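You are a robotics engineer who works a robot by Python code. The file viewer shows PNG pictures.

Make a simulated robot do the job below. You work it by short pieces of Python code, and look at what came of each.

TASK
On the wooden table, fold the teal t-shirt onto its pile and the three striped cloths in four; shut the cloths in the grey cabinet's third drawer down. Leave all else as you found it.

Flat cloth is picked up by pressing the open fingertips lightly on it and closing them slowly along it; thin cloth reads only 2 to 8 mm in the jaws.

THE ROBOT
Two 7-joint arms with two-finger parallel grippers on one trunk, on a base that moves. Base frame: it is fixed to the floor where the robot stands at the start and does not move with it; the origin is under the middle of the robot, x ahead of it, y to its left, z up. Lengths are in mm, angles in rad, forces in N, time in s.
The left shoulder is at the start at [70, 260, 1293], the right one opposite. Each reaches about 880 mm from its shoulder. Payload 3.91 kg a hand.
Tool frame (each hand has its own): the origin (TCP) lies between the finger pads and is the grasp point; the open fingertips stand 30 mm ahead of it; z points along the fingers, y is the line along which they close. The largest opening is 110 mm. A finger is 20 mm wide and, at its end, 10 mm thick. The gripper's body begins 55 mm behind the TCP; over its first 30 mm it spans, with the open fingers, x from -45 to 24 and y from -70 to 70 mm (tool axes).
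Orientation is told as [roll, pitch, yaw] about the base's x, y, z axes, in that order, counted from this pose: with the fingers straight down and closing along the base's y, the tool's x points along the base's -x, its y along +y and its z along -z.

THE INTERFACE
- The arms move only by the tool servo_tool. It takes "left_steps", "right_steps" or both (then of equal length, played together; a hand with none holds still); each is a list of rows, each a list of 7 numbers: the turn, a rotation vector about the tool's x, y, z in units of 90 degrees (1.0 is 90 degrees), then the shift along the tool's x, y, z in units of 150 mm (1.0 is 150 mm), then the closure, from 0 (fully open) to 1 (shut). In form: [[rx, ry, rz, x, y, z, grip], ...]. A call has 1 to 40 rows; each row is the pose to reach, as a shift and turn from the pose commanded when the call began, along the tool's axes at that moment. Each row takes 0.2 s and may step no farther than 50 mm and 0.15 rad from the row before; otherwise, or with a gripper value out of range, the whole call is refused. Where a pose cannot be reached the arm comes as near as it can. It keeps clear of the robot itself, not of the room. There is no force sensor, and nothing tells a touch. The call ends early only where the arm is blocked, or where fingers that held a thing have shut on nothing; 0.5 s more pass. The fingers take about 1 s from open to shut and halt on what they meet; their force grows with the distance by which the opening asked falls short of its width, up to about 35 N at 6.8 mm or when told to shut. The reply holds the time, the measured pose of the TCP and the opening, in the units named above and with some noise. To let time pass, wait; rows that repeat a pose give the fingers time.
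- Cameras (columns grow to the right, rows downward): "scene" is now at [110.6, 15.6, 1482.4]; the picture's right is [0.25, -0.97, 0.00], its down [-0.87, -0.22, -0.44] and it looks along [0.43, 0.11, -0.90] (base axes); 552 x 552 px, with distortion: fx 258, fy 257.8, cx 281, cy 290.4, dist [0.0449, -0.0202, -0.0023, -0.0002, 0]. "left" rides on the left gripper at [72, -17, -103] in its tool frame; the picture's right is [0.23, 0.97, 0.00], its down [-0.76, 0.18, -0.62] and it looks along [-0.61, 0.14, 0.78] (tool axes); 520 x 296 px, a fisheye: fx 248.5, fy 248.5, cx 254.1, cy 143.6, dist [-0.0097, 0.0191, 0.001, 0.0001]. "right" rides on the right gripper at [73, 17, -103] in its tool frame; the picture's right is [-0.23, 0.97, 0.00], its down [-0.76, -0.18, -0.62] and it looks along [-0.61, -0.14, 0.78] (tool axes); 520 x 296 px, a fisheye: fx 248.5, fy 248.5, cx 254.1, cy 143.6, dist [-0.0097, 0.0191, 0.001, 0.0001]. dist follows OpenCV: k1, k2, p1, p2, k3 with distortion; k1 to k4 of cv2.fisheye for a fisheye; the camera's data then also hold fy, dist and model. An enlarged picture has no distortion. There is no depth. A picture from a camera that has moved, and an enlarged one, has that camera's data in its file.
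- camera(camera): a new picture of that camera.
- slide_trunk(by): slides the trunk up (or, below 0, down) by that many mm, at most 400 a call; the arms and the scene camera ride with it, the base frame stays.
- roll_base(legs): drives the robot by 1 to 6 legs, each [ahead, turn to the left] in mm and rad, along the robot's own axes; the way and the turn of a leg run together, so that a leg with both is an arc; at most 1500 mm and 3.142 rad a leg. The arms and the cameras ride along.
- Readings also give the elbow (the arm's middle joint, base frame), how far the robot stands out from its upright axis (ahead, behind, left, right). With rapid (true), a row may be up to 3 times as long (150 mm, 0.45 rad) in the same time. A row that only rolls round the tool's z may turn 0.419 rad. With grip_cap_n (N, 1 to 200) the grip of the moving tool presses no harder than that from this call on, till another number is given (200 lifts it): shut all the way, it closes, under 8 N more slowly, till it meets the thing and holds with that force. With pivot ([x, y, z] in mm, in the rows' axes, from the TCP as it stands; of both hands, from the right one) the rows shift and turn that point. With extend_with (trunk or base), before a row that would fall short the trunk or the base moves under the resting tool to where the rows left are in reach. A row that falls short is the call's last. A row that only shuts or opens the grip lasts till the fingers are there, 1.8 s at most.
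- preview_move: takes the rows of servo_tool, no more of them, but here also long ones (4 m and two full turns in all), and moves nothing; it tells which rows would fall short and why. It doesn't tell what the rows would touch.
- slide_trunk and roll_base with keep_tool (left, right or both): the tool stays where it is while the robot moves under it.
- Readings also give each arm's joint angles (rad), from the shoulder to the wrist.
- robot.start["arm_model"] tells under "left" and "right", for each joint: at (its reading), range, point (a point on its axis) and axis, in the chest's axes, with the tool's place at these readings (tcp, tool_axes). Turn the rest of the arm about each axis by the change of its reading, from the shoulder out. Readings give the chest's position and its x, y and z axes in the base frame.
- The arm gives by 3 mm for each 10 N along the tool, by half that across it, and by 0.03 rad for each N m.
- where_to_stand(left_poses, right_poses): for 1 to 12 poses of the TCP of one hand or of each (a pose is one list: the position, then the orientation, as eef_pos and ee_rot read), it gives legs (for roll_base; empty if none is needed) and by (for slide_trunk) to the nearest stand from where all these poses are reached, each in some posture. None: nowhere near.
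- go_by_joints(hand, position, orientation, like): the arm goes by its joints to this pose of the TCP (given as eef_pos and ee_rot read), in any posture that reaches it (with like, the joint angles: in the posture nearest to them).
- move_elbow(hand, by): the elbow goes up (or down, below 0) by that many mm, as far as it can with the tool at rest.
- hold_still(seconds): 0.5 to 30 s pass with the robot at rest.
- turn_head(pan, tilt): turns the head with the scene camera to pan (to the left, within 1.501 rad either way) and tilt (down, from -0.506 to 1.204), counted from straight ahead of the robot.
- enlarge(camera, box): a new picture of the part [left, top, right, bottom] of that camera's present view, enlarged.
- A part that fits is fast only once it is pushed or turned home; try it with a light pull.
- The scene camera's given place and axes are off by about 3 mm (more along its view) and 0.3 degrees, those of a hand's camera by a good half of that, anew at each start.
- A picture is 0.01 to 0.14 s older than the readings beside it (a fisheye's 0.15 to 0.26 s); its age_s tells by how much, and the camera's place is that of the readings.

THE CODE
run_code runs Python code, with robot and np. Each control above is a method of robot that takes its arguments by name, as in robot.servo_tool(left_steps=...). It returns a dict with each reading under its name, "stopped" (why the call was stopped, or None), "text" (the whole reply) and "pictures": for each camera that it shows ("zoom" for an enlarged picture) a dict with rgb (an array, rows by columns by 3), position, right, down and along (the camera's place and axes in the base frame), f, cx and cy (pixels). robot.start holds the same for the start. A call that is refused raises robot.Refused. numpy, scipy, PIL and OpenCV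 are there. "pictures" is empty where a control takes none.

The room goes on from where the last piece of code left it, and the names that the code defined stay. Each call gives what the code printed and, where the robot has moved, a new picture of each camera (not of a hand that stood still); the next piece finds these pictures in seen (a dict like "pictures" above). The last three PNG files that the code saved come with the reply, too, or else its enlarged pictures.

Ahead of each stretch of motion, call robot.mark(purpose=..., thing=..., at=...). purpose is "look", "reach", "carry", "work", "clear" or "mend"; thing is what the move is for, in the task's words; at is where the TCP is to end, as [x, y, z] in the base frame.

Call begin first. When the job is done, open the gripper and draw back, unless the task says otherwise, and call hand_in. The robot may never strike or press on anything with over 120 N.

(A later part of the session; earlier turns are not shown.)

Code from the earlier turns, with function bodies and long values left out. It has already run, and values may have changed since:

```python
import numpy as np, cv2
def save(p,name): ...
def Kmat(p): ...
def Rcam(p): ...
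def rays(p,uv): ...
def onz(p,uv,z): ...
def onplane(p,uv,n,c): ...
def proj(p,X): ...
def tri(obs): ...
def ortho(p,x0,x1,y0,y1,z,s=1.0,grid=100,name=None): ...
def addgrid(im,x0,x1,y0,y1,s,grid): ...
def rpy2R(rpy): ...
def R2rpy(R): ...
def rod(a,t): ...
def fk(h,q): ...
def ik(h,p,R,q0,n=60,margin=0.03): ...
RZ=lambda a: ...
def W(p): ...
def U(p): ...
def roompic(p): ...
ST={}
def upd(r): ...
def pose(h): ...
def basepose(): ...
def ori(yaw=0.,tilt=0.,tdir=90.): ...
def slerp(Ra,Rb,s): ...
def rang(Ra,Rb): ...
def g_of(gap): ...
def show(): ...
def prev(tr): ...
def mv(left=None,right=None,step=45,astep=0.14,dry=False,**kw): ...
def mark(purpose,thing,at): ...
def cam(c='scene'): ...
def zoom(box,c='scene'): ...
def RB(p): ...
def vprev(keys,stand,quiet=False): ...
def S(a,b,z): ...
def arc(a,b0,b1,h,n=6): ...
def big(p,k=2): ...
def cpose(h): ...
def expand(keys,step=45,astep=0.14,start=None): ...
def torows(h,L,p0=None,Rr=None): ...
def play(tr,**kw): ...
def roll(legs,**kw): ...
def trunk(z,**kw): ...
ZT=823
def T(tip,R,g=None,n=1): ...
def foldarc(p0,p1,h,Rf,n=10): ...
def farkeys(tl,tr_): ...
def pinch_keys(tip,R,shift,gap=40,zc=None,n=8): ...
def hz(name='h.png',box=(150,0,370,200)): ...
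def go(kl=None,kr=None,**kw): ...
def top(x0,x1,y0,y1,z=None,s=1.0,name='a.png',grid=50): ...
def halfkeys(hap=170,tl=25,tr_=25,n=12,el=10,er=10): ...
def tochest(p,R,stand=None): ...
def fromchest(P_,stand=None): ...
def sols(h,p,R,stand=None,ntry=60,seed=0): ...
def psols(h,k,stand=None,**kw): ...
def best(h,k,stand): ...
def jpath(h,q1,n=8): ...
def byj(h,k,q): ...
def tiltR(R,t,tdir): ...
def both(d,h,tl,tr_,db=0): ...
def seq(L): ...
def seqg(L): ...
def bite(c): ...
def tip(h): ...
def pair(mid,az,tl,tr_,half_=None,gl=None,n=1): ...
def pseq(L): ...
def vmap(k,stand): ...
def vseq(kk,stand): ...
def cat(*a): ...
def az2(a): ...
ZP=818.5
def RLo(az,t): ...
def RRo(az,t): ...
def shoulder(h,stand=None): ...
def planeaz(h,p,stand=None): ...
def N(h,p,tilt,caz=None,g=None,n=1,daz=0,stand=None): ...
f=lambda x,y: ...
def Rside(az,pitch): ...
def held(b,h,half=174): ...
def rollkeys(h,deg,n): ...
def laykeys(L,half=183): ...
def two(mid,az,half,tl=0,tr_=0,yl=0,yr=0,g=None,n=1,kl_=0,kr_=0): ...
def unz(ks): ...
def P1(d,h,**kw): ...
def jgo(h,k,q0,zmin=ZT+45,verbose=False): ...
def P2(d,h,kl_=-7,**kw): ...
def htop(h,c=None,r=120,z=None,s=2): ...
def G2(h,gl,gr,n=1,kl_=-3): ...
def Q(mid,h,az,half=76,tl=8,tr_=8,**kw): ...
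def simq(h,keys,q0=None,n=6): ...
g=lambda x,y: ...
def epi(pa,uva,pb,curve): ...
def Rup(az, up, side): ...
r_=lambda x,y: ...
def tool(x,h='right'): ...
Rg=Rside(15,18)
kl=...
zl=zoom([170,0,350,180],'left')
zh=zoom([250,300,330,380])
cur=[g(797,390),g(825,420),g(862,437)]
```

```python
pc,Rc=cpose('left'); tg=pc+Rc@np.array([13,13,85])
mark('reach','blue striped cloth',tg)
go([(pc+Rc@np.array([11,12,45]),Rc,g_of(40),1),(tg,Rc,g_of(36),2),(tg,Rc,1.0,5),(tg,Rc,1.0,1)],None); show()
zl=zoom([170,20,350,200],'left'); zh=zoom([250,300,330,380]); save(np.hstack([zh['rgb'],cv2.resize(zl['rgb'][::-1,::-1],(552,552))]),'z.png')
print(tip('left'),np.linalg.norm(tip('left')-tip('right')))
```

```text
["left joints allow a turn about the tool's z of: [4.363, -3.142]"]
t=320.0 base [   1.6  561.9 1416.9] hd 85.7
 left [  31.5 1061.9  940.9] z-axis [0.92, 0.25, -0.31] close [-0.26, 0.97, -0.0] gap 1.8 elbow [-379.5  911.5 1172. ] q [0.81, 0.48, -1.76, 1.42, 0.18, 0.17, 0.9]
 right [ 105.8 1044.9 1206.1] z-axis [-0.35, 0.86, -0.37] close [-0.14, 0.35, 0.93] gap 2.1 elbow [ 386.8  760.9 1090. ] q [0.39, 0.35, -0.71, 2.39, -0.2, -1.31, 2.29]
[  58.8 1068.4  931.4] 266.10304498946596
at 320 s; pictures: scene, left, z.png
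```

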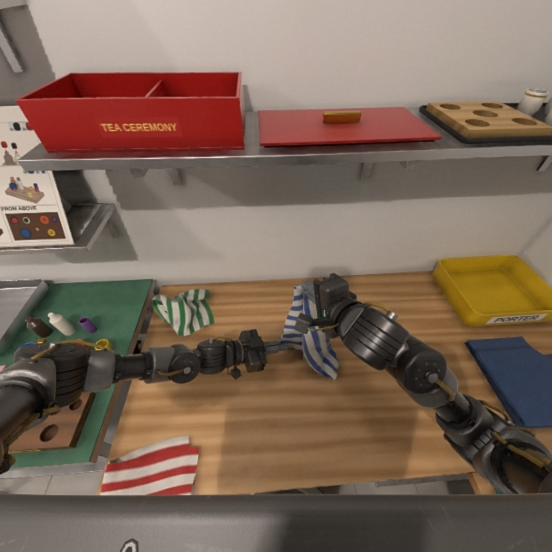

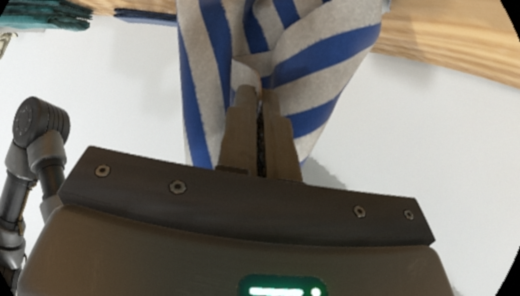

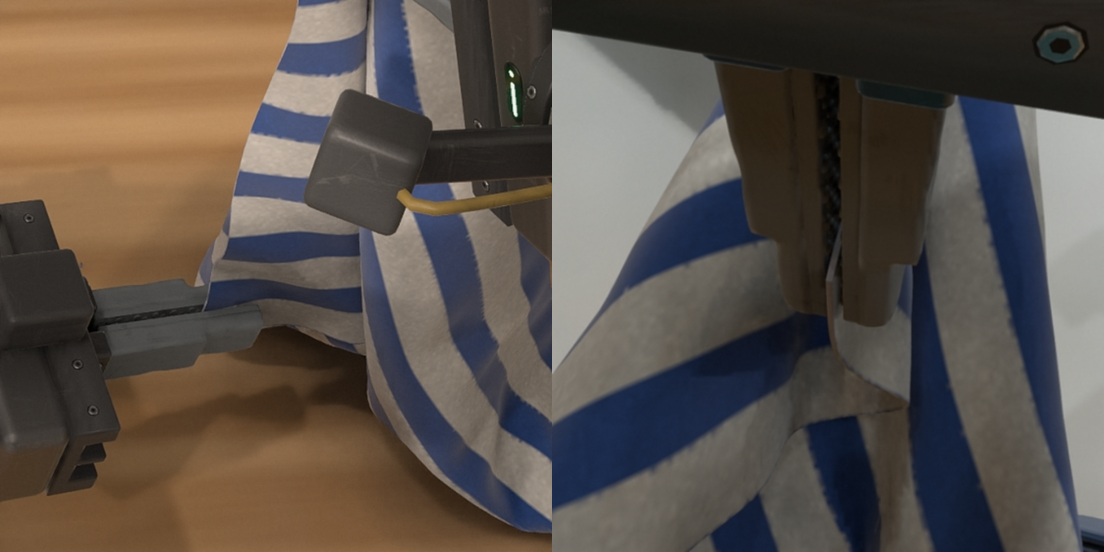

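```python
def DR(M,h,phi,half=138,tl=10,tr_=10,kl_=-10,kr_=35,g=None,n=1):
    # left: camera outside; right: camera inside (left), leaning left
    return two(np.r_[np.array(M,float),ZT+h],phi,half,tl=tl,tr_=tr_,yl=180,yr=180,g=g,n=n,kl_=kl_,kr_=kr_)
def dpath(M0,phi,tl=10,tr_=10,kl_=-10,kr_=35):
    e=az2(phi); M0=np.array(M0,float); pl,Rl_=cpose('left'); pr,Rr_=cpose('right')
    a=DR(M0+20*e,445,phi,tl=tl,tr_=tr_,kl_=kl_,kr_=kr_)
    mid=(T([-50,1060,1060],slerp(Rl_,a[0][1],0.45)),T([145,1060,1225],slerp(Rr_,a[1][1],0.45)))
    return [mid,a,DR(M0,415,phi,tl=tl,tr_=tr_,kl_=kl_,kr_=kr_),DR(M0+210*e,205,phi,tl=tl+10,tr_=tr_+10,kl_=kl_,kr_=kr_),DR(M0+25*e,12,phi,tl=35,tr_=35,kl_=kl_,kr_=kr_)]
for M0,phi,kw in (((45,960),90,{}),((45,960),90,dict(kr_=50,tr_=20)),((45,990),90,dict(kr_=20,tr_=25))):
    kl,kr=unz(dpath(M0,phi,**kw)); print(M0,phi,kw); simq('left',kl); simq('right',kr)
    try: mv(kl,kr,dry=True)
    except Exception as e: print(str(e)[:200])
```

```text
(45, 960) 90 {}
   [1.34, 0.76, -1.83, 2.02, -0.45, -0.24, 1.19] 0.0 0.0 elbow [-469.6  953.8 1343.3]
   [2.15, 0.47, -1.75, 2.38, -1.16, 0.19, 2.02] 0.0 0.0 elbow [-375.   957.  1605.7]
   [2.1, 0.44, -1.77, 2.47, -1.15, 0.09, 2.11] 0.1 0.0 elbow [-362.5  969.5 1592.2]
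   [1.56, 0.41, -1.99, 1.67, -0.89, -0.34, 1.24] 0.0 0.0 elbow [-351.6 1017.3 1401.4]
   [1.11, 0.29, -2.49, 1.83, 0.03, -1.19, 0.9] 0.0 0.0 elbow [-318.7  976.2 1232.3]
   [0.81, 0.4, -1.09, 2.44, 1.44, -1.98, 1.33] 11.0 0.058 elbow [ 408.7  871.2 1178.8]
   [0.58, 0.39, -0.98, 2.48, 1.44, -1.98, 1.51] 116.9 0.452 elbow [ 401.3  814.8 1125.7]
   [0.5, 0.39, -0.97, 2.48, 1.44, -1.98, 1.46] 114.2 0.398 elbow [ 400.6  791.4 1110.5]
   [0.61, -0.37, 0.44, 1.49, 0.48, -1.88, 0.71] 0.1 0.0 elbow [ 159.3  849.4 1140.6]
   [0.3, -0.37, 0.74, 1.47, 1.44, -1.93, -0.85] 31.8 0.105 elbow [ 158.5  750.5 1080.3]
25 rows: right hand would fall short: row 4, 5, 6, 7, 8, 9, 10, 11, 12, 13, 14, 15, 16, 17, 18, 19, 20, 21, 22, 23, 24, 25 (row 4: joint 5, 6 at its end (1 is at the shoulder); short by 8.0 mm and 0.052 rad; another posture of the arm reaches the last pose; with extend_with the robot looks for a place from which the rows are in reach)
(45, 960) 90 {'kr_': 50, 'tr_': 20}
   [1.34, 0.76, -1.83, 2.02, -0.45, -0.24, 1.19] 0.0 0.0 elbow [-469.6  953.8 1343.3]
   [2.15, 0.47, -1.75, 2.38, -1.16, 0.19, 2.02] 0.0 0.0 elbow [-375.   957.  1605.7]
   [2.1, 0.44, -1.77, 2.47, -1.15, 0.09, 2.11] 0.1 0.0 elbow [-362.5  969.5 1592.2]
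   [1.56, 0.41, -1.99, 1.67, -0.89, -0.34, 1.24] 0.0 0.0 elbow [-351.6 1017.3 1401.4]
   [1.11, 0.29, -2.49, 1.83, 0.03, -1.19, 0.9] 0.0 0.0 elbow [-318.7  976.2 1232.3]
   [1.66, 0.63, -2.54, 2.48, 0.88, -0.97, 2.97] 43.5 0.23 elbow [ 498.2  912.7 1418.4]
   [1.42, 0.93, -2.54, 2.48, 0.77, -0.41, 2.97] 130.5 0.571 elbow [ 575.4  824.1 1356.4]
   [1.38, 0.98, -2.54, 2.48, 0.7, -0.36, 2.97] 119.6 0.513 elbow [ 586.4  804.7 1349.1]
   [1.44, 0.75, -2.54, 2.15, 0.64, -0.54, 2.97] 145.2 0.579 elbow [ 530.7  877.  1353.3]
   [0.23, 0.65, -0.84, 1.42, -0.55, 0.14, 2.72] 0.0 0.0 elbow [ 484.1  687.5 1115.3]
25 rows: right hand would fall short: row 4, 5, 6, 7, 8, 9, 10, 11, 12, 13, 14, 15, 16, 17, 18, 19, 20, 21, 22, 23, 24, 25 (row 4: joint 5, 6 at its end (1 is at the shoulder); short by 8.0 mm and 0.052 rad; another posture of the arm reaches the last pose; with extend_with the robot looks for a place from which the rows are in reach)
(45, 990) 90 {'kr_': 20, 'tr_': 25}
   [1.34, 0.76, -1.83, 2.02, -0.45, -0.24, 1.19] 0.0 0.0 elbow [-469.6  953.8 1343.3]
   [2.12, 0.48, -1.76, 2.27, -1.19, 0.2, 1.9] 0.0 0.0 elbow [-378.7  961.8 1595. ]
   [2.07, 0.47, -1.78, 2.36, -1.17, 0.1, 1.98] 0.1 0.0 elbow [-371.5  972.4 1580.6]
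   [1.56, 0.39, -2.0, 1.55, -0.86, -0.26, 1.17] 0.0 0.0 elbow [-341.4 1020.  1402.1]
   [1.11, 0.33, -2.4, 1.77, -0.04, -1.1, 0.88] 0.3 0.0 elbow [-330.8  975.5 1235.8]
   [1.0, 0.48, -1.39, 2.47, 1.44, -1.88, 1.52] 0.0 0.0 elbow [ 437.4  896.2 1232.2]
   [1.0, 0.51, -1.41, 2.48, 1.44, -1.98, 1.75] 76.8 0.273 elbow [ 447.5  891.8 1235. ]
   [0.93, 0.52, -1.4, 2.48, 1.44, -1.98, 1.71] 75.3 0.215 elbow [ 447.8  877.7 1215.4]
   [0.58, -0.37, 0.16, 1.54, 1.2, -1.58, 0.14] 10.4 0.031 elbow [ 150.6  842.3 1138.1]
   [0.17, -0.37, 0.28, 1.76, 1.44, -1.7, -0.36] 60.3 0.19 elbow [ 144.   711.1 1071.5]
24 rows: right hand would fall short: row 6, 7, 8, 9, 10, 11, 12, 13, 14, 16, 17, 18, 19, 20, 21, 22, 23, 24 (row 6: joint 4, 5, 6 at its end (1 is at the shoulder); short by 16.0 mm and 0.087 rad; another posture of the arm reaches the last pose; with extend_with the robot looks for a place from which the rows are in reach)
at 320 s; pictures: scene
```

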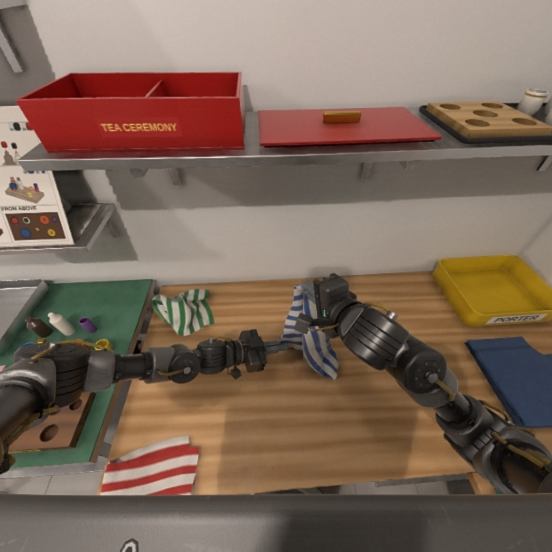

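```python
print(robot.start['text'][:1500])
def simok(h,keys,n=5,stand=None,q0=None,p0=None):
    q=np.array(ST[h+'_joint angles']) if q0 is None else np.array(q0); p0,R0=cpose(h) if p0 is None else p0; worst=0; qs=[]
    for k in keys:
        for s in np.linspace(0,1,n+1)[1:]:
            q,e,a=ik(h,*tochest(p0+(k[0]-p0)*s,slerp(R0,k[1],s),stand),q,n=40); worst=max(worst,e+200*a)
        p0,R0=k[0],k[1]; qs.append(np.round(q,2).tolist())
    return round(worst,1),qs
def rpath(v0,u,az,pit,azf=140):
    return [T([u,v0+15,ZT+440],Rup(az,-pit,1)),T([u,v0,ZT+412],Rup(az,-pit,1)),T([u,v0+210,ZT+205],Rup(az-5,-25,1)),T([u,v0+25,ZT+12],Rup(azf,-35,1))]
for v0 in (960,1000,1040):
    for az in (115,135,150):
        for pit in (5,20):
            w,qs=simok('right',rpath(v0,183,az,pit)); print(v0,az,pit,w,qs[1],qs[3] if w<3 else '')
```

```text
time: 0.0
left_eef_pos: [362.9, 277.6, 689.8]
left_ee_rot: [0.0, 0.0, 0.0]
left_finger_gap: 109.9
left_joint angles: [-0.117, -0.012, 0.124, 1.682, -0.258, -1.564, 0.134]
left_elbow: [56.0, 259.0, 913.0]
right_eef_pos: [313.4, -44.2, 725.9]
right_ee_rot: [0.0, 0.0, -0.002]
right_finger_gap: 109.9
right_joint angles: [-0.038, -0.15, -0.312, 1.625, -1.183, -1.738, 1.489]
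right_elbow: [85.0, -194.0, 919.0]
trunk travel left (down, up): [-803.0, 137.0]
robot x, y, heading: [-1.1, -0.8, -0.003]
stands out: [410.0, 280.0, 350.0, 320.0]
chest position: [0.1, 0.1, 1292.5]
chest axes: [[1.0, 0.0, -0.0001], [0.0, 1.0, -0.0001], [0.0001, 0.0001, 1.0]]
head pan, tilt: [0.25, 1.11]
960 115 5 82.0 [-0.19, 0.59, -0.4, 2.48, 0.0, -0.47, 2.01] 
960 115 20 107.6 [0.39, 0.95, -0.9, 2.48, 0.01, -0.8, 2.52] 
960 135 5 31.7 [0.13, 1.09, -0.68, 2.48, 0.01, -0.24, 2.45] 
960 135 20 54.4 [1.18, 1.24, -1.67, 2.48, 0.01, -0.37, 2.8] 
960 150 5 1.7 [0.64, 1.27, -1.19, 2.42, 0.06, 0.02, 2.58] [0.41, 0.77, -1.42, 1.6, 0.06, -0.08, 2.27]
960 150 20 12.0 [1.63, 1.25, -2.1, 2.48, 0.0, -0.15, 2.82] 
1000 115 5 47.7 [-0.02, 0.62, -0.47, 2.48, 0.0, -0.63, 2.11] 
1000 115 20 68.0 [0.78, 0.98, -1.22, 2.48, 0.01, -0.93, 2.73] 
1000 135 5 2.7 [0.48, 1.14, -1.04, 2.47, 0.13, -0.34, 2.5] [0.44, 0.71, -1.33, 1.5, -0.05, -0.05, 2.27]
1000 135 20 17.9 [1.36, 1.18, -1.8, 2.48, 0.01, -0.48, 2.88] 
1000 150 5 0.3 [0.63, 1.18, -1.06, 2.31, -0.06, 0.05, 2.65] [0.44, 0.71, -1.33, 1.5, -0.05, -0.05, 2.27]
1000 150 20 0.3 [1.84, 1.12, -2.36, 2.38, 0.15, -0.12, 2.87] [0.92, 0.62, -2.27, 1.48, 0.52, -0.12, 2.7]
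1040 115 5 10.3 [0.14, 0.66, -0.55, 2.48, 0.0, -0.77, 2.2] 
1040 115 20 27.9 [1.08, 0.97, -1.49, 2.48, 0.0, -1.01, 2.9] 
1040 135 5 0.3 [0.51, 1.06, -0.92, 2.36, -0.02, -0.31, 2.59] [0.48, 0.65, -1.24, 1.39, -0.16, -0.0, 2.26]
1040 135 20 9.5 [1.89, 0.96, -2.53, 2.42, 0.42, -0.48, 2.9] 
1040 150 5 0.2 [0.71, 1.11, -1.05, 2.2, -0.12, 0.09, 2.69] [0.52, 0.66, -1.33, 1.39, -0.1, 0.0, 2.31]
1040 150 20 9.3 [0.85, 1.08, -0.93, 2.26, -0.54, -0.06, 2.9]
at 320 s; pictures: none, as the robot has not moved
```

```python
for phi in (90,105):
    C=np.array([45,1075.]); e=az2(phi)
    kL=T(np.r_[C+76*e,ZP],tiltR(ori(phi+90),15,phi)); kR=T(np.r_[C-76*e,ZP],tiltR(ori(phi-90),8,phi))
    for h,k in (('left',kL),('right',kR)):
        S_=sols(h,k[0],k[1],None,ntry=40); print(phi,h,len(S_),[np.round(s[0],1).tolist() for s in S_[::max(1,len(S_)//4)]])
```

```text
90 left 10 [[0.5, -0.3, -0.4, 0.7, 0.4, -1.1, -2.9], [0.5, -0.2, -0.6, 0.8, 0.2, -1.2, -2.6], [0.6, -0.2, -0.7, 0.8, -0.1, -1.2, -2.3], [0.6, -0.2, -0.7, 0.8, -0.1, -1.2, -2.3], [0.6, -0.2, -0.8, 0.8, -0.3, -1.1, -2.0]]
90 right 8 [[0.2, -0.4, -0.5, 1.2, 1.2, -1.3, -0.7], [0.2, -0.1, -0.8, 1.4, 0.6, -1.5, 0.1], [0.4, -0.0, -0.8, 1.3, -1.1, -1.4, 1.7], [0.6, 0.0, -1.0, 1.2, -1.2, -1.2, 2.1]]
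105 left 6 [[0.5, -0.4, -0.4, 0.7, 0.6, -1.1, -2.9], [1.1, -0.3, -2.3, 0.6, -0.9, -0.1, -0.2], [0.5, -0.3, -0.6, 0.8, 0.3, -1.2, -2.5], [0.9, -0.2, -1.4, 0.5, -0.9, -0.7, -0.8], [0.6, -0.1, -0.8, 0.8, -0.3, -1.2, -1.8], [0.8, -0.1, -1.0, 0.7, -0.7, -1.0, -1.2]]
105 right 8 [[0.2, -0.4, -0.4, 1.3, 1.2, -1.3, -1.0], [0.2, -0.1, -0.6, 1.4, 0.0, -1.5, 0.2], [0.4, 0.0, -0.7, 1.3, -1.1, -1.3, 1.5], [0.9, 0.1, -1.7, 1.3, -1.1, -0.6, 2.3]]
at 320 s; pictures: none, as the robot has not moved
```

```python
PHI=92
def DR(M,h,half=136,tl=12,kl_=-15,az=150,pit=8,g=None,n=1,dh=0):
    m=np.r_[np.array(M,float),ZT+h]; b=np.r_[az2(PHI+90),0]
    return (T(m+half*b+[0,0,dh],tiltR(tiltR(ori(PHI+180),kl_,PHI+90),tl,PHI),g,n),T(m-half*b-[0,0,dh],Rup(az,-pit,1),g,n))
M0=np.array([35,975.]); e=az2(PHI)
a=DR(M0+10*e,445); pl,Rl_=cpose('left'); pr,Rr_=cpose('right')
m1=(T([-5,1062,1015],slerp(Rl_,a[0][1],0.25)),T([135,1060,1232],slerp(Rr_,a[1][1],0.4)))
m2=(T([-75,1035,1135],slerp(Rl_,a[0][1],0.6)),T([160,1030,1258],slerp(Rr_,a[1][1],0.75)))
for x in (m1,m2,a): print(np.linalg.norm((x[0][0]+30*x[0][1][:,2])-(x[1][0]+30*x[1][1][:,2])))
rest=[DR(M0,412),DR(M0+210*e,205,tl=20,az=148,pit=25),DR(M0+25*e,12,tl=35,kl_=0,az=158,pit=50)]
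kl,kr=unz([m1,m2,a]+rest); print(simok('left',kl)); print(simok('right',kr)); mv(kl,kr,dry=True)
```

```text
258.2498789931953
265.29040691287724
272.0
(np.float64(0.4), [[1.09, 0.7, -1.8, 1.86, -0.11, -0.15, 0.99], [1.58, 0.8, -1.82, 2.25, -0.69, -0.28, 1.45], [2.15, 0.56, -1.75, 2.45, -1.12, 0.11, 2.03], [2.41, 0.38, -2.3, 2.48, -0.63, -0.06, 2.01], [1.78, 0.34, -2.45, 1.7, -0.43, -0.2, 1.36], [1.18, -0.01, -2.49, 1.73, -0.99, -1.1, 2.01]])
(np.float64(0.3), [[0.87, 0.88, -1.16, 2.43, -0.25, -0.81, 2.9], [0.85, 1.09, -1.11, 2.41, -0.2, -0.35, 2.85], [0.79, 1.21, -1.09, 2.42, -0.14, -0.08, 2.78], [0.69, 1.2, -1.13, 2.4, -0.07, -0.06, 2.66], [0.89, 0.67, -1.28, 1.42, -0.36, 0.17, 2.49], [0.71, 0.69, -1.51, 1.54, -0.42, -0.13, 2.31]])
26 rows: every row is in reach
at 320 s; pictures: scene
```

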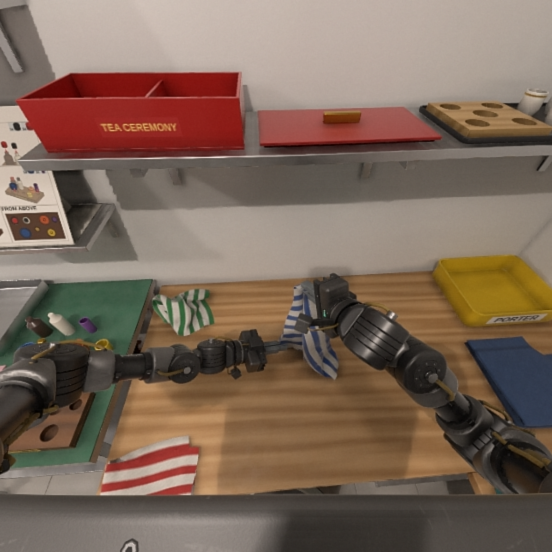

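```python
mark('work','blue striped cloth',a[0][0])
kl,kr=unz([m1,m2,a]); go(kl,kr,step=35); show()
zh=zoom([170,230,400,460]); save(zh['rgb'],'z.png')
```

```text
["left joints allow a turn about the tool's z of: [5.061, -0.873]", "right joints allow a turn about the tool's z of: [0.175, -5.76]"]
t=323.4 base [   2.9  560.7 1417.5] hd 85.7
 left [-107.4  973.4 1296.9] z-axis [0.25, 0.21, -0.94] close [-0.04, 0.98, 0.21] gap 1.8 elbow [-402.3  946.4 1603. ] q [2.17, 0.55, -1.78, 2.45, -1.1, 0.1, 2.04]
 right [ 197.5  974.8 1272.1] z-axis [-0.86, 0.49, -0.14] close [-0.12, 0.07, 0.99] gap 1.8 elbow [ 619.1  713.4 1322. ] q [0.86, 1.22, -1.18, 2.41, -0.11, -0.07, 2.78]
at 324 s; pictures: scene, right, left, z.png
```

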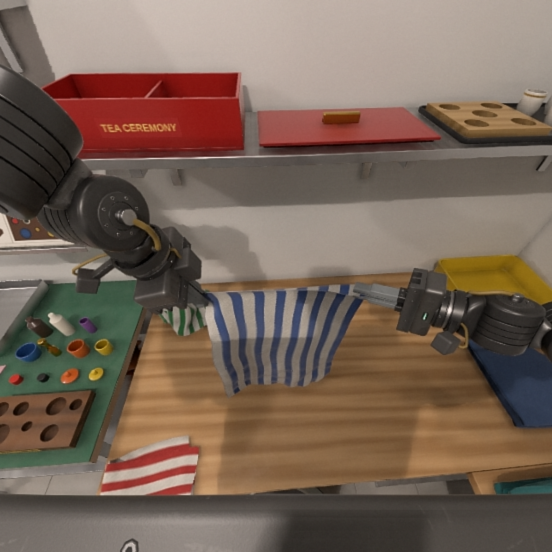

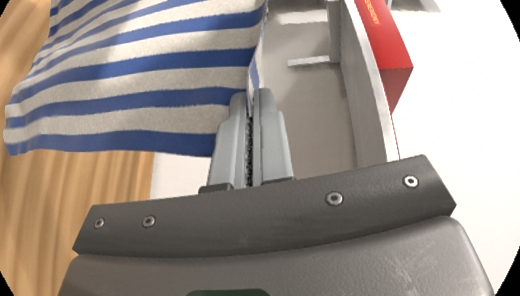

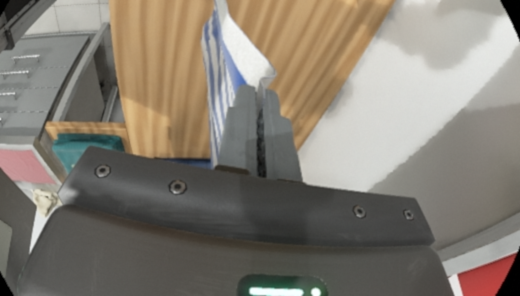

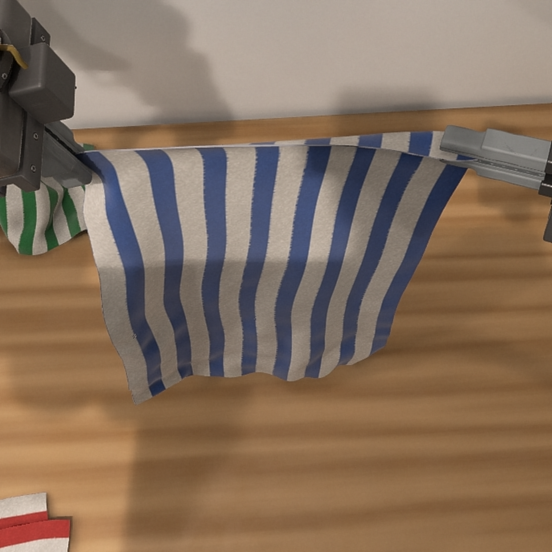

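```python
zh=zoom([205,325,345,420]); zr=zoom([0,40,130,170],'right'); zl=zoom([160,0,280,120],'left')
print(zh['rgb'].shape)
c=np.zeros((552,552,3),np.uint8); c[:zh['rgb'].shape[0],:zh['rgb'].shape[1]]=zh['rgb']
save(np.hstack([c,cv2.resize(zr['rgb'],(552,552)),cv2.resize(zl['rgb'],(552,552))]),'z.png')
```

```text
(552, 552, 3)
at 327 s; pictures: z.png
```

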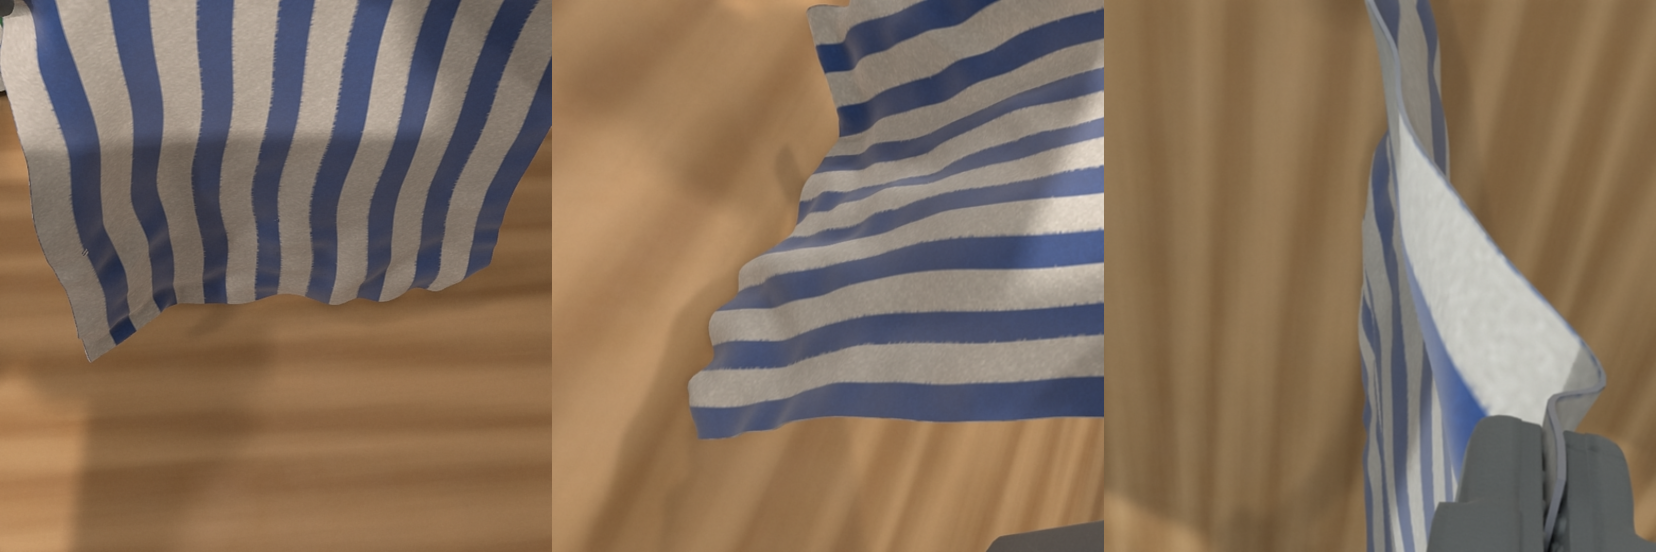

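```python
for nm,a,b in (('L',(808,8),(91,361)),('b1',(818,45),(116,344)),('b2',(838,107),(160,310)),('b4',(800,210),(255,299)),('b6',(725,310),(380,301)),('R',(700,438),(492,263))):
    print(nm,tri([(zr,r_(*a)),(zh,b)]))
```

```text
Traceback (most recent call last):
  File "code168", line 3, in <module>
    print(nm,tri([(zr,r_(*a)),(zh,b)]))
             ~~~^^^^^^^^^^^^^^^^^^^^^^
ValueError: setting an array element with a sequence. The requested array has an inhomogeneous shape after 2 dimensions. The detected shape was (1, 2) + inhomogeneous part.
at 327 s; pictures: none, as the robot has not moved
```

```python
def r_(x,y): return ((x-552)*520/552,y*520/552)
def rf(x,y): return (519-(x-552)*520/552,519-y*520/552)
for nm,a,b in (('L',(808,8),(91,361)),('b1',(818,45),(116,344)),('b2',(838,107),(160,310)),('b4',(800,210),(255,299)),('b6',(725,310),(380,301)),('R',(700,438),(492,263))):
    print(nm,tri([(zr,r_(*a)),(zh,b)]))
```

```text
L (array([-116.1,  958.3,  887.5]), [3.3, 3.3])
b1 (array([-99.6, 971. , 882.8]), [3.2, 3.2])
b2 (array([-68.4, 994.1, 880.1]), [4.0, 4.0])
b4 (array([   1.8, 1011.6,  846.8]), [3.4, 3.4])
b6 (array([ 96.7, 996.9, 865.4]), [1.7, 1.7])
R (array([ 179.6, 1002. ,  902.9]), [3.7, 3.7])
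at 327 s; pictures: none, as the robot has not moved
```

```python
e=az2(PHI)
ks=[DR(M0+18*e,412),DR(M0+70*e,372,tl=14,pit=11),DR(M0+245*e,210,tl=20,az=148,pit=25)]
kl,kr=unz(ks); mark('work','blue striped cloth',kl[-1][0]); go(kl,kr,step=28); show()
top(-200,260,900,1300,s=1.5);
```

```text
["left joints allow a turn about the tool's z of: [4.363, -2.094]", "right joints allow a turn about the tool's z of: [1.396, -6.109]"]
t=330.4 base [   1.6  562.8 1417.6] hd 85.7
 left [-116.7 1206.2 1059. ] z-axis [0.24, 0.34, -0.91] close [-0.03, 0.94, 0.34] gap 1.8 elbow [-367.2 1013.  1403. ] q [1.57, 0.46, -2.01, 1.52, -0.75, -0.2, 1.11]
 right [ 184.9 1211.2 1045.1] z-axis [-0.77, 0.48, -0.42] close [-0.36, 0.22, 0.91] gap 2.1 elbow [ 476.7  874.  1242. ] q [0.99, 0.61, -1.37, 1.27, -0.33, 0.26, 2.53]
at 331 s; pictures: scene, right, left, a.png
```

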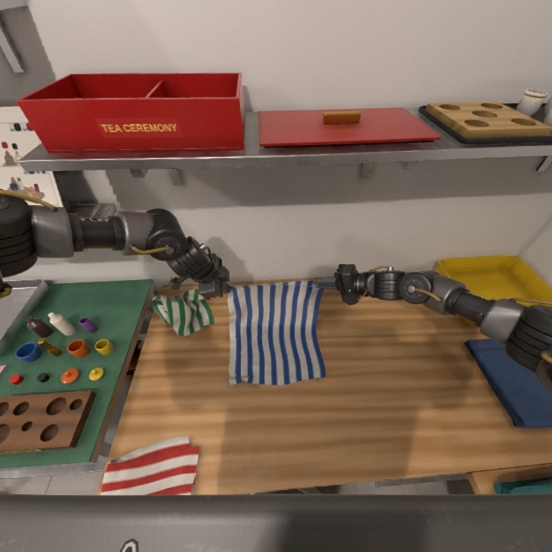

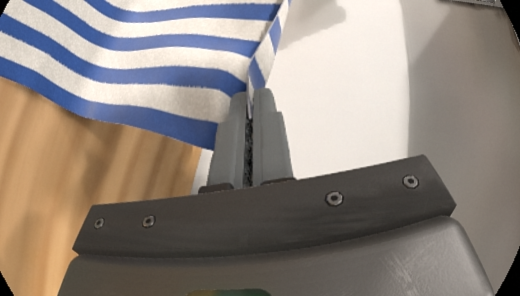

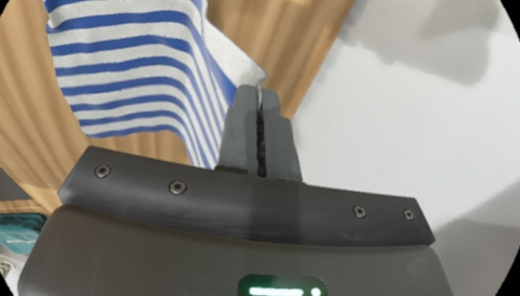

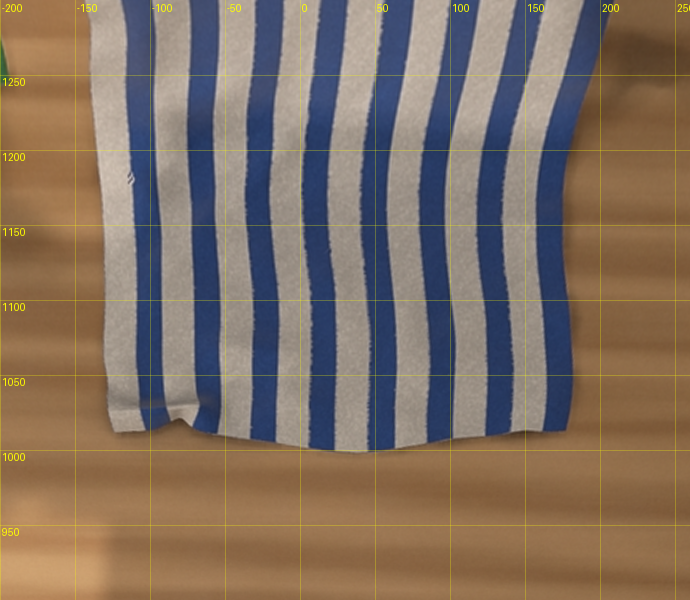

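```python
def DD(vl,vr,h,ul=-113,ur=157,tl=35,kl_=0,az=158,pit=50,g=None,n=1):
    return (T([ul,vl,ZT+h],tiltR(tiltR(ori(270),kl_,180),tl,90),g,n),T([ur,vr,ZT+h],Rup(az,-pit,1),g,n))
ks=[DD(1150,1146,160,ul=-111,ur=160,tl=25,kl_=-10,az=151,pit=33),DD(1085,1078,92,ul=-112,ur=158,tl=31,kl_=-5,az=155,pit=42),DD(1042,1032,26,az=160)]
kl,kr=unz(ks); mark('work','blue striped cloth',kl[-1][0]); go(kl,kr,step=25); show()
top(-200,260,930,1300,s=1.5);
```

```text
["left joints allow a turn about the tool's z of: [4.712, -4.887]", "right joints allow a turn about the tool's z of: [1.396, -5.76]"]
t=333.9 base [   1.8  562.  1417.6] hd 85.7
 left [-112.4 1025.2  873.9] z-axis [0.0, 0.58, -0.82] close [0.0, 0.82, 0.58] gap 1.8 elbow [-305.4  984.9 1245. ] q [1.14, 0.27, -2.23, 1.72, -0.71, -1.13, 1.37]
 right [ 175.8 1025.2  871.4] z-axis [-0.6, 0.22, -0.77] close [-0.72, 0.26, 0.64] gap 1.8 elbow [ 484.3  833.9 1200. ] q [0.83, 0.64, -1.62, 1.49, -0.42, -0.07, 2.37]
at 334 s; pictures: scene, right, left, a.png
```

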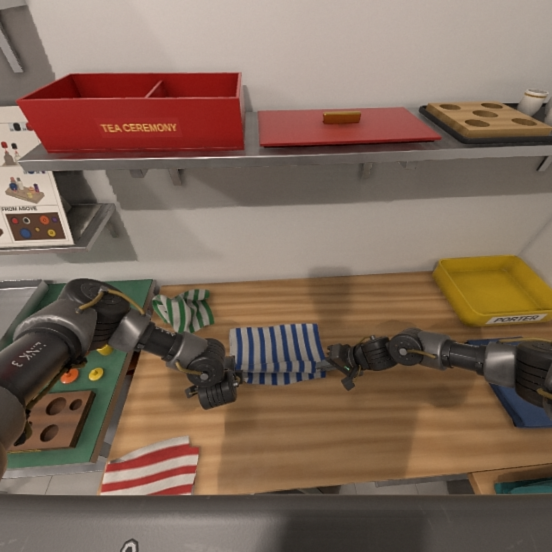

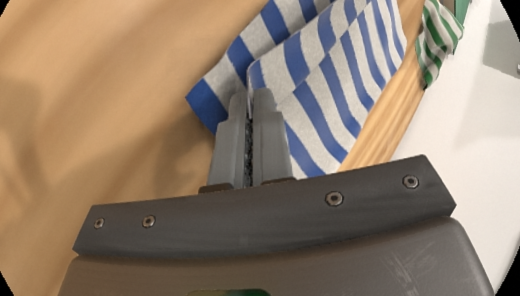

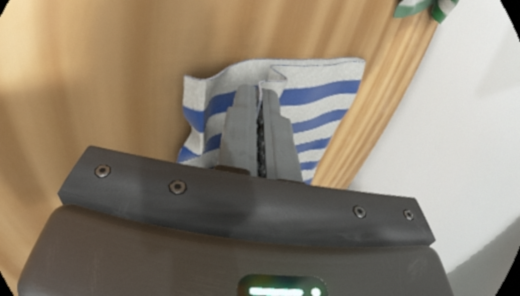

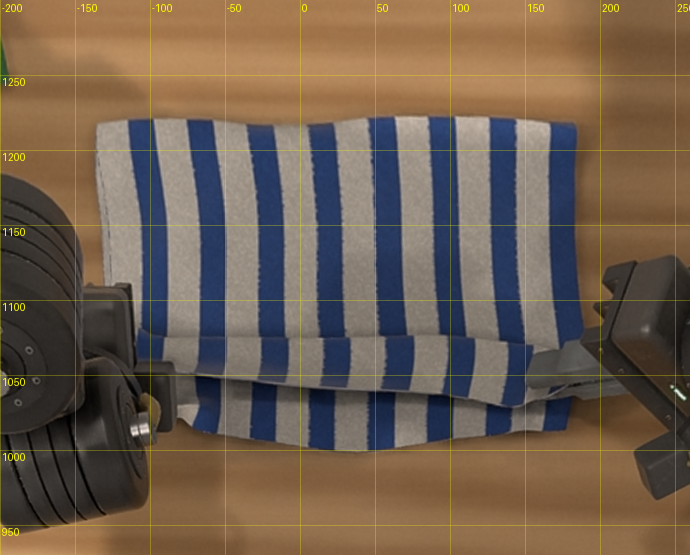

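```python
pl_=cam('left'); pr_=cam('right')
print('L corner',onz(pl_,[(184,76)],ZT+3),'crease',onz(pl_,[(364,59)],ZT+6),'R corner',onz(pr_,[(186,97)],ZT+2))
hz('h.png',(160,10,340,190))
```

```text
L corner [[-122.4 1003.9  826. ]] crease [[-136.3 1192.9  829. ]] R corner [[ 181.3 1008.3  825. ]]
at 334 s; pictures: h.png
```

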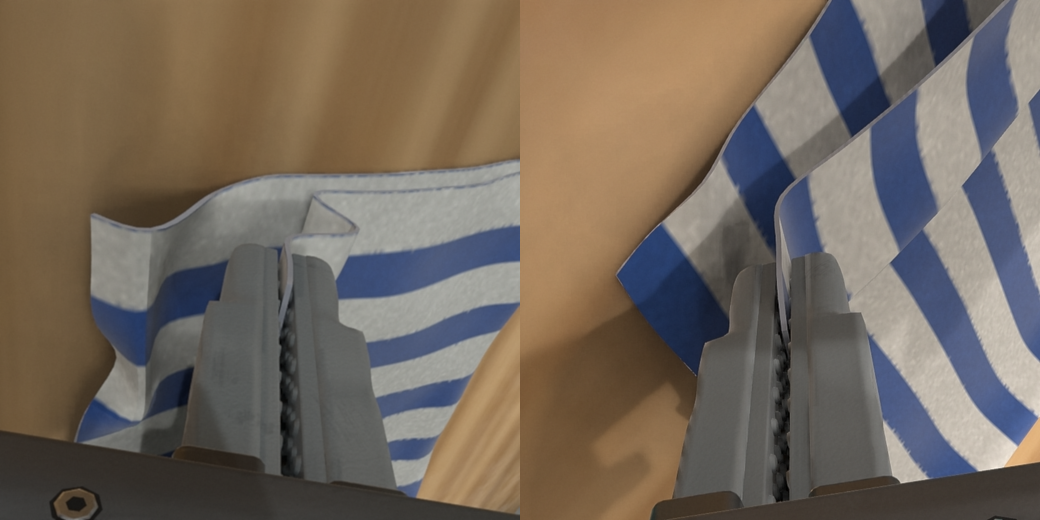

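```python
def slide_off(k,gap=17,back=(38,),up=0):
    p,R=k[0],k[1]; y=R[:,1]*np.sign(R[2,1])
    p1=p+y*(gap-2)/2; zh_=np.r_[R[:2,2],0]; zh_/=np.linalg.norm(zh_)
    return [(p1,R,g_of(gap),3),(p1-zh_*22+[0,0,6],R,g_of(gap),2),(p1-zh_*42+[0,0,40],R,g_of(gap+10),2)]
kf=DD(1021,1010,11,ul=-111,ur=158,az=163,n=3)
mark('work','blue striped cloth',kf[0][0]); go([kf[0]],[kf[1]]); hz('h.png',(160,10,340,190)); top(-200,260,930,1300,s=1.5);
```

```text
["left joints allow a turn about the tool's z of: [4.712, -4.887]", "right joints allow a turn about the tool's z of: [1.571, -5.76]"]
at 335 s; pictures: scene, right, left, h.png, a.png
```

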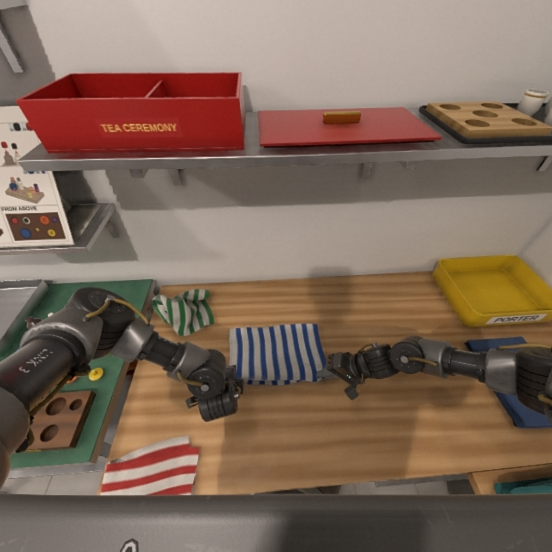

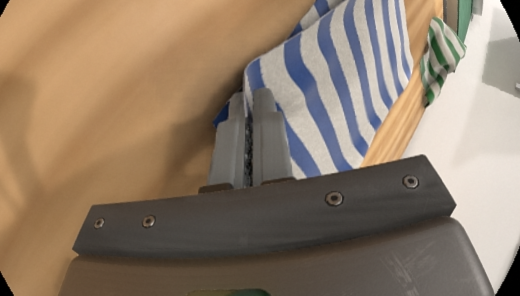

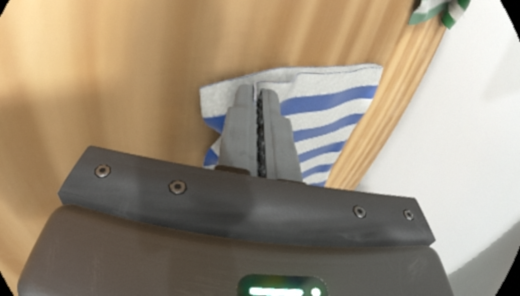

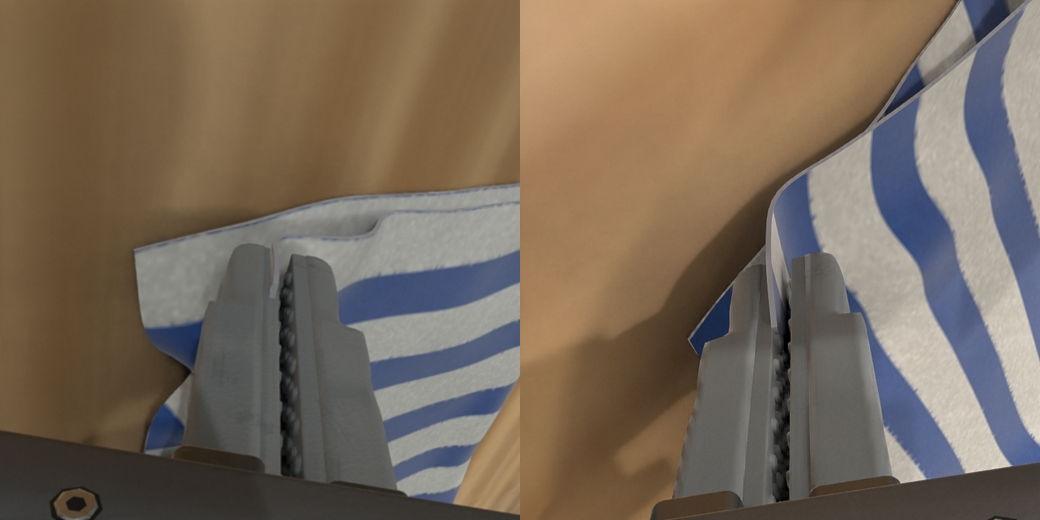

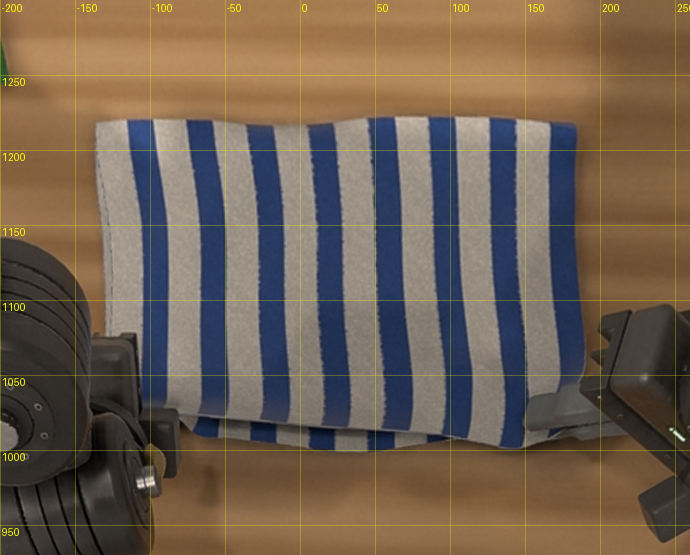

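```python
kl=slide_off(kf[0]); kr=slide_off(kf[1])
mark('clear','blue striped cloth',kl[-1][0]); go(kl,kr); show(); top(-200,260,930,1300,s=1.5);
```

```text
["left joints allow a turn about the tool's z of: [5.236, -5.061]", "right joints allow a turn about the tool's z of: [0.698, -5.585]"]
t=336.9 base [   1.4  561.  1417.4] hd 85.7
 left [-110.8  968.4  904. ] z-axis [0.0, 0.57, -0.82] close [-0.0, 0.82, 0.57] gap 26.9 elbow [-340.2  925.4 1170. ] q [0.84, 0.37, -1.73, 1.89, -1.35, -1.39, 1.55]
 right [211.8 993.8 902. ] z-axis [-0.61, 0.19, -0.77] close [-0.73, 0.22, 0.64] gap 26.9 elbow [ 526.7  810.5 1226. ] q [0.85, 0.78, -1.61, 1.66, -0.46, -0.07, 2.35]
at 337 s; pictures: scene, right, left, a.png
```

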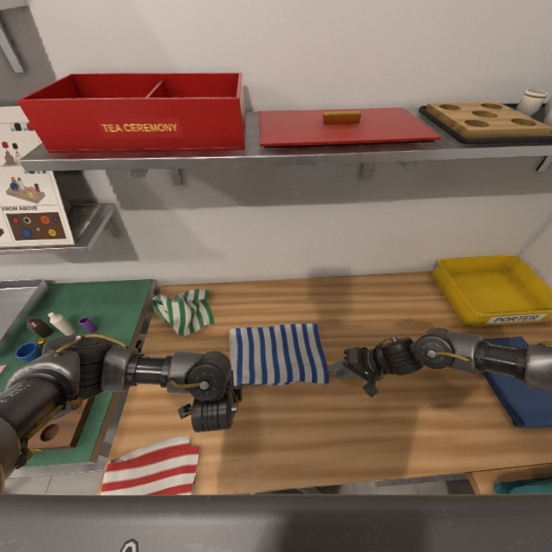

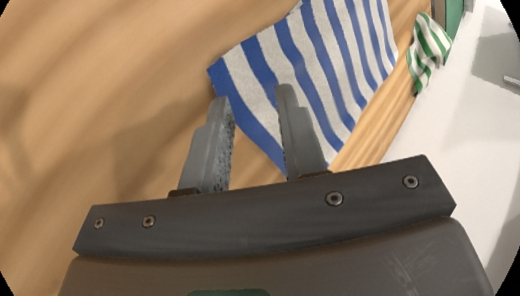

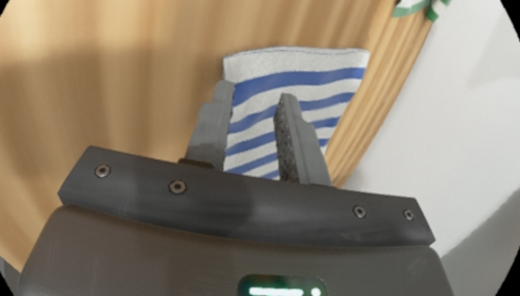

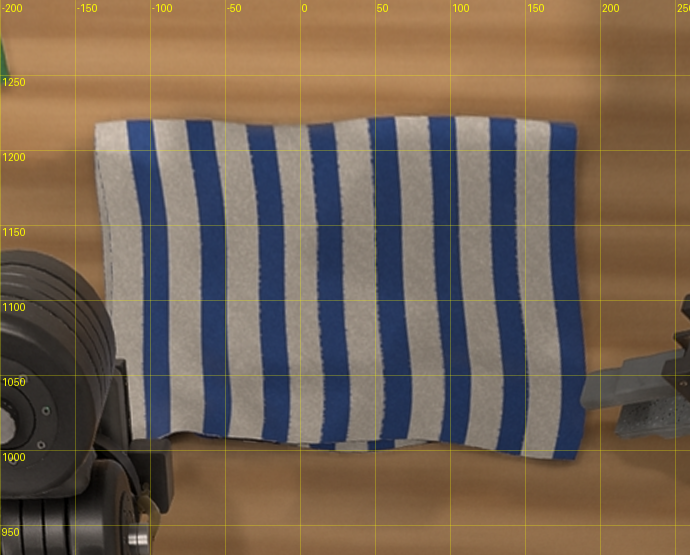

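```python
C2=np.array([27,1099.]); AZ2=2.0; H2=75
def F2(h,gap=None,n=1,kl_=4,kr_=12,d=0,g=None): return two(np.r_[C2+d*az2(AZ2),ZT+h],AZ2,H2,yl=180,kl_=kl_,kr_=kr_,g=(g_of(gap) if gap is not None else g),n=n)
S1=(8,642,85.7,1417)
pl,Rl_=cpose('left'); pr,Rr_=cpose('right'); sh=np.r_[80*az2(85.7),0]
h0=F2(45)
mid=(T([-45,1125,ZT+75],slerp(Rl_,h0[0][1],0.55)),T([110,1040,ZT+65],slerp(Rr_,h0[1][1],0.55)))
seq1=[mid,h0,F2(-4.5),F2(185)]
kl,kr=unz(seq1)
wl,ql=simok('left',kl,stand=S1,p0=(pl+sh,Rl_)); wr,qr=simok('right',kr,stand=S1,p0=(pr+sh,Rr_)); print(wl,ql); print(wr,qr)
kk=vseq([kl,kr],S1); mv(kk[0],kk[1],dry=True)
for S2 in [(38,568,135,1417),(8,642,140,1417)]:
    seq2=[Q([-290,880],185,90,half=75,tl=0,tr_=0,kl_=-3,kr_=12),Q([-290,850],150,90,half=75,tl=0,tr_=0,kl_=-3,kr_=12),Q([-290,712],22,90,half=75,kl_=-3,kr_=12)]
    k2=vseq(unz(seq2),S2); print(S2); print(simok('left',kk[0]+k2[0])[1][-3:]); print(simok('right',kk[1]+k2[1])[1][-3:]); mv(kk[0]+k2[0],kk[1]+k2[1],dry=True)
```

```text
0.3 [[1.29, 0.24, -2.08, 1.73, -0.89, -0.66, 0.61], [1.31, -0.12, -2.21, 1.07, -0.9, -0.02, -0.17], [1.2, -0.18, -2.28, 0.86, -0.84, 0.03, -0.25], [1.58, -0.03, -2.05, 1.42, -1.09, 0.02, 0.0]]
86.4 [[0.99, 0.46, -1.71, 1.85, -0.87, -0.65, 2.69], [0.92, 0.01, -1.67, 1.56, -1.41, -0.86, 2.97], [0.86, 0.02, -1.73, 1.42, -1.17, -0.87, 2.75], [1.19, 0.09, -1.61, 1.77, -1.44, -0.53, 2.97]]
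20 rows: right hand would fall short: row 17, 18, 19, 20 (row 17: joint 5, 7 at its end (1 is at the shoulder); short by 16.0 mm and 0.0 rad; another posture of the arm reaches the last pose; with extend_with the robot looks for a place from which the rows are in reach)
(38, 568, 135, 1417)
[[1.52, 0.14, -1.92, 1.52, -1.18, 0.01, 0.6], [1.46, 0.19, -1.96, 1.59, -1.14, -0.07, 0.61], [1.17, 0.52, -2.11, 1.81, -0.74, -0.51, 0.35]]
[[1.34, 0.19, -1.75, 2.05, -1.36, -0.48, 2.61], [1.26, 0.12, -1.8, 2.0, -1.34, -0.57, 2.62], [0.94, -0.29, -2.06, 1.54, -1.31, -0.84, 2.69]]
32 rows: right hand would fall short: row 17, 18, 19, 20, 21, 22, 23 (row 17: joint 5, 7 at its end (1 is at the shoulder); short by 16.0 mm and 0.0 rad; another posture of the arm reaches the last pose; with extend_with the robot looks for a place from which the rows are in reach)
(8, 642, 140, 1417)
[[1.52, 0.15, -1.92, 1.78, -1.19, -0.09, 0.74], [1.45, 0.2, -1.97, 1.83, -1.15, -0.18, 0.73], [1.12, 0.55, -2.14, 1.95, -0.73, -0.64, 0.31]]
[[1.32, 0.1, -1.83, 2.23, -1.44, -0.56, 2.97], [1.22, 0.02, -1.87, 2.14, -1.44, -0.65, 2.97], [0.84, -0.37, -2.1, 1.56, -1.44, -0.9, 2.97]]
32 rows: right hand would fall short: row 17, 18, 19, 20, 21, 22, 23, 24, 25, 26, 27, 28, 29, 30, 31, 32 (row 17: joint 5, 7 at its end (1 is at the shoulder); short by 16.0 mm and 0.0 rad; another posture of the arm reaches the last pose; with extend_with the robot looks for a place from which the rows are in reach)
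at 337 s; pictures: scene
```

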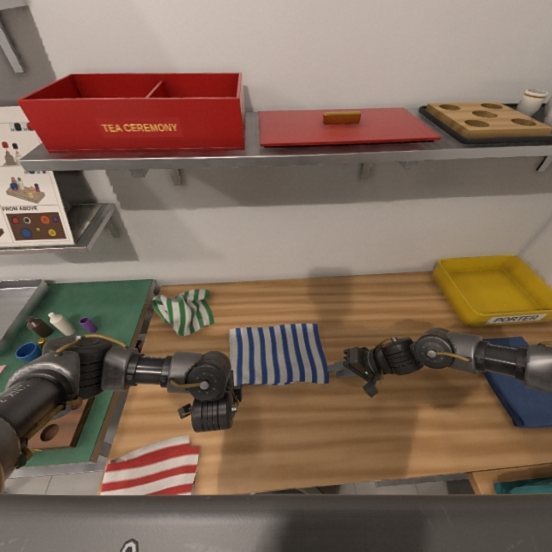

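```python
def F2(h,gap=None,n=1,kl_=4,kr_=12,tl=0,tr_=0,daz=0,dc=(0,0),g=None): return two(np.r_[C2+dc,ZT+h],AZ2+daz,H2,yl=180,kl_=kl_,kr_=kr_,tl=tl,tr_=tr_,g=(g_of(gap) if gap is not None else g),n=n)
S2=(38,568,135,1417)
for kw in (dict(tr_=-10,kr_=18),dict(tr_=-15,kr_=12),dict(tr_=-12,kr_=25)):
    seq1=[mid,F2(45),F2(-4.5),F2(185,**kw),F2(190,daz=40,dc=(-20,-30),kl_=-3,kr_=12)]
    kl,kr=unz(seq1); print(kw,simok('right',kr,stand=S1,p0=(pr+sh,Rr_)))
    kk=vseq([kl,kr],S1); k2=vseq(unz(seq2),S2); mv(kk[0]+k2[0],kk[1]+k2[1],dry=True)
```

```text
{'tr_': -10, 'kr_': 18} (np.float64(62.4), [[0.99, 0.46, -1.71, 1.85, -0.87, -0.65, 2.69], [0.92, 0.01, -1.67, 1.56, -1.41, -0.86, 2.97], [0.86, 0.02, -1.73, 1.42, -1.17, -0.87, 2.75], [0.99, 0.22, -1.44, 1.98, -1.44, -0.81, 2.97], [1.33, 0.11, -1.74, 2.09, -1.44, -0.5, 2.72]])
34 rows: right hand would fall short: row 18, 19, 20, 21, 22, 23 (row 18: joint 5, 7 at its end (1 is at the shoulder); short by 39.0 mm and 0.035 rad; another posture of the arm reaches the last pose; with extend_with the robot looks for a place from which the rows are in reach)
{'tr_': -15, 'kr_': 12} (np.float64(39.4), [[0.99, 0.46, -1.71, 1.85, -0.87, -0.65, 2.69], [0.92, 0.01, -1.67, 1.56, -1.41, -0.86, 2.97], [0.86, 0.02, -1.73, 1.42, -1.17, -0.87, 2.75], [1.0, 0.24, -1.39, 1.98, -1.44, -0.67, 2.97], [1.33, 0.11, -1.74, 2.09, -1.44, -0.5, 2.72]])
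34 rows: right hand would fall short: row 18, 19, 20, 21, 22 (row 18: joint 5, 7 at its end (1 is at the shoulder); short by 18.0 mm and 0.017 rad; another posture of the arm reaches the last pose; with extend_with the robot looks for a place from which the rows are in reach)
{'tr_': -12, 'kr_': 25} (np.float64(58.2), [[0.99, 0.46, -1.71, 1.85, -0.87, -0.65, 2.69], [0.92, 0.01, -1.67, 1.56, -1.41, -0.86, 2.97], [0.86, 0.02, -1.73, 1.42, -1.17, -0.87, 2.75], [0.89, 0.24, -1.41, 2.06, -1.44, -1.04, 2.97], [1.33, 0.12, -1.74, 2.09, -1.44, -0.5, 2.72]])
34 rows: right hand would fall short: row 18, 19, 20, 21, 22, 23, 24 (row 18: joint 5, 7 at its end (1 is at the shoulder); short by 39.0 mm and 0.052 rad; another posture of the arm reaches the last pose; with extend_with the robot looks for a place from which the rows are in reach)
at 337 s; pictures: scene
```

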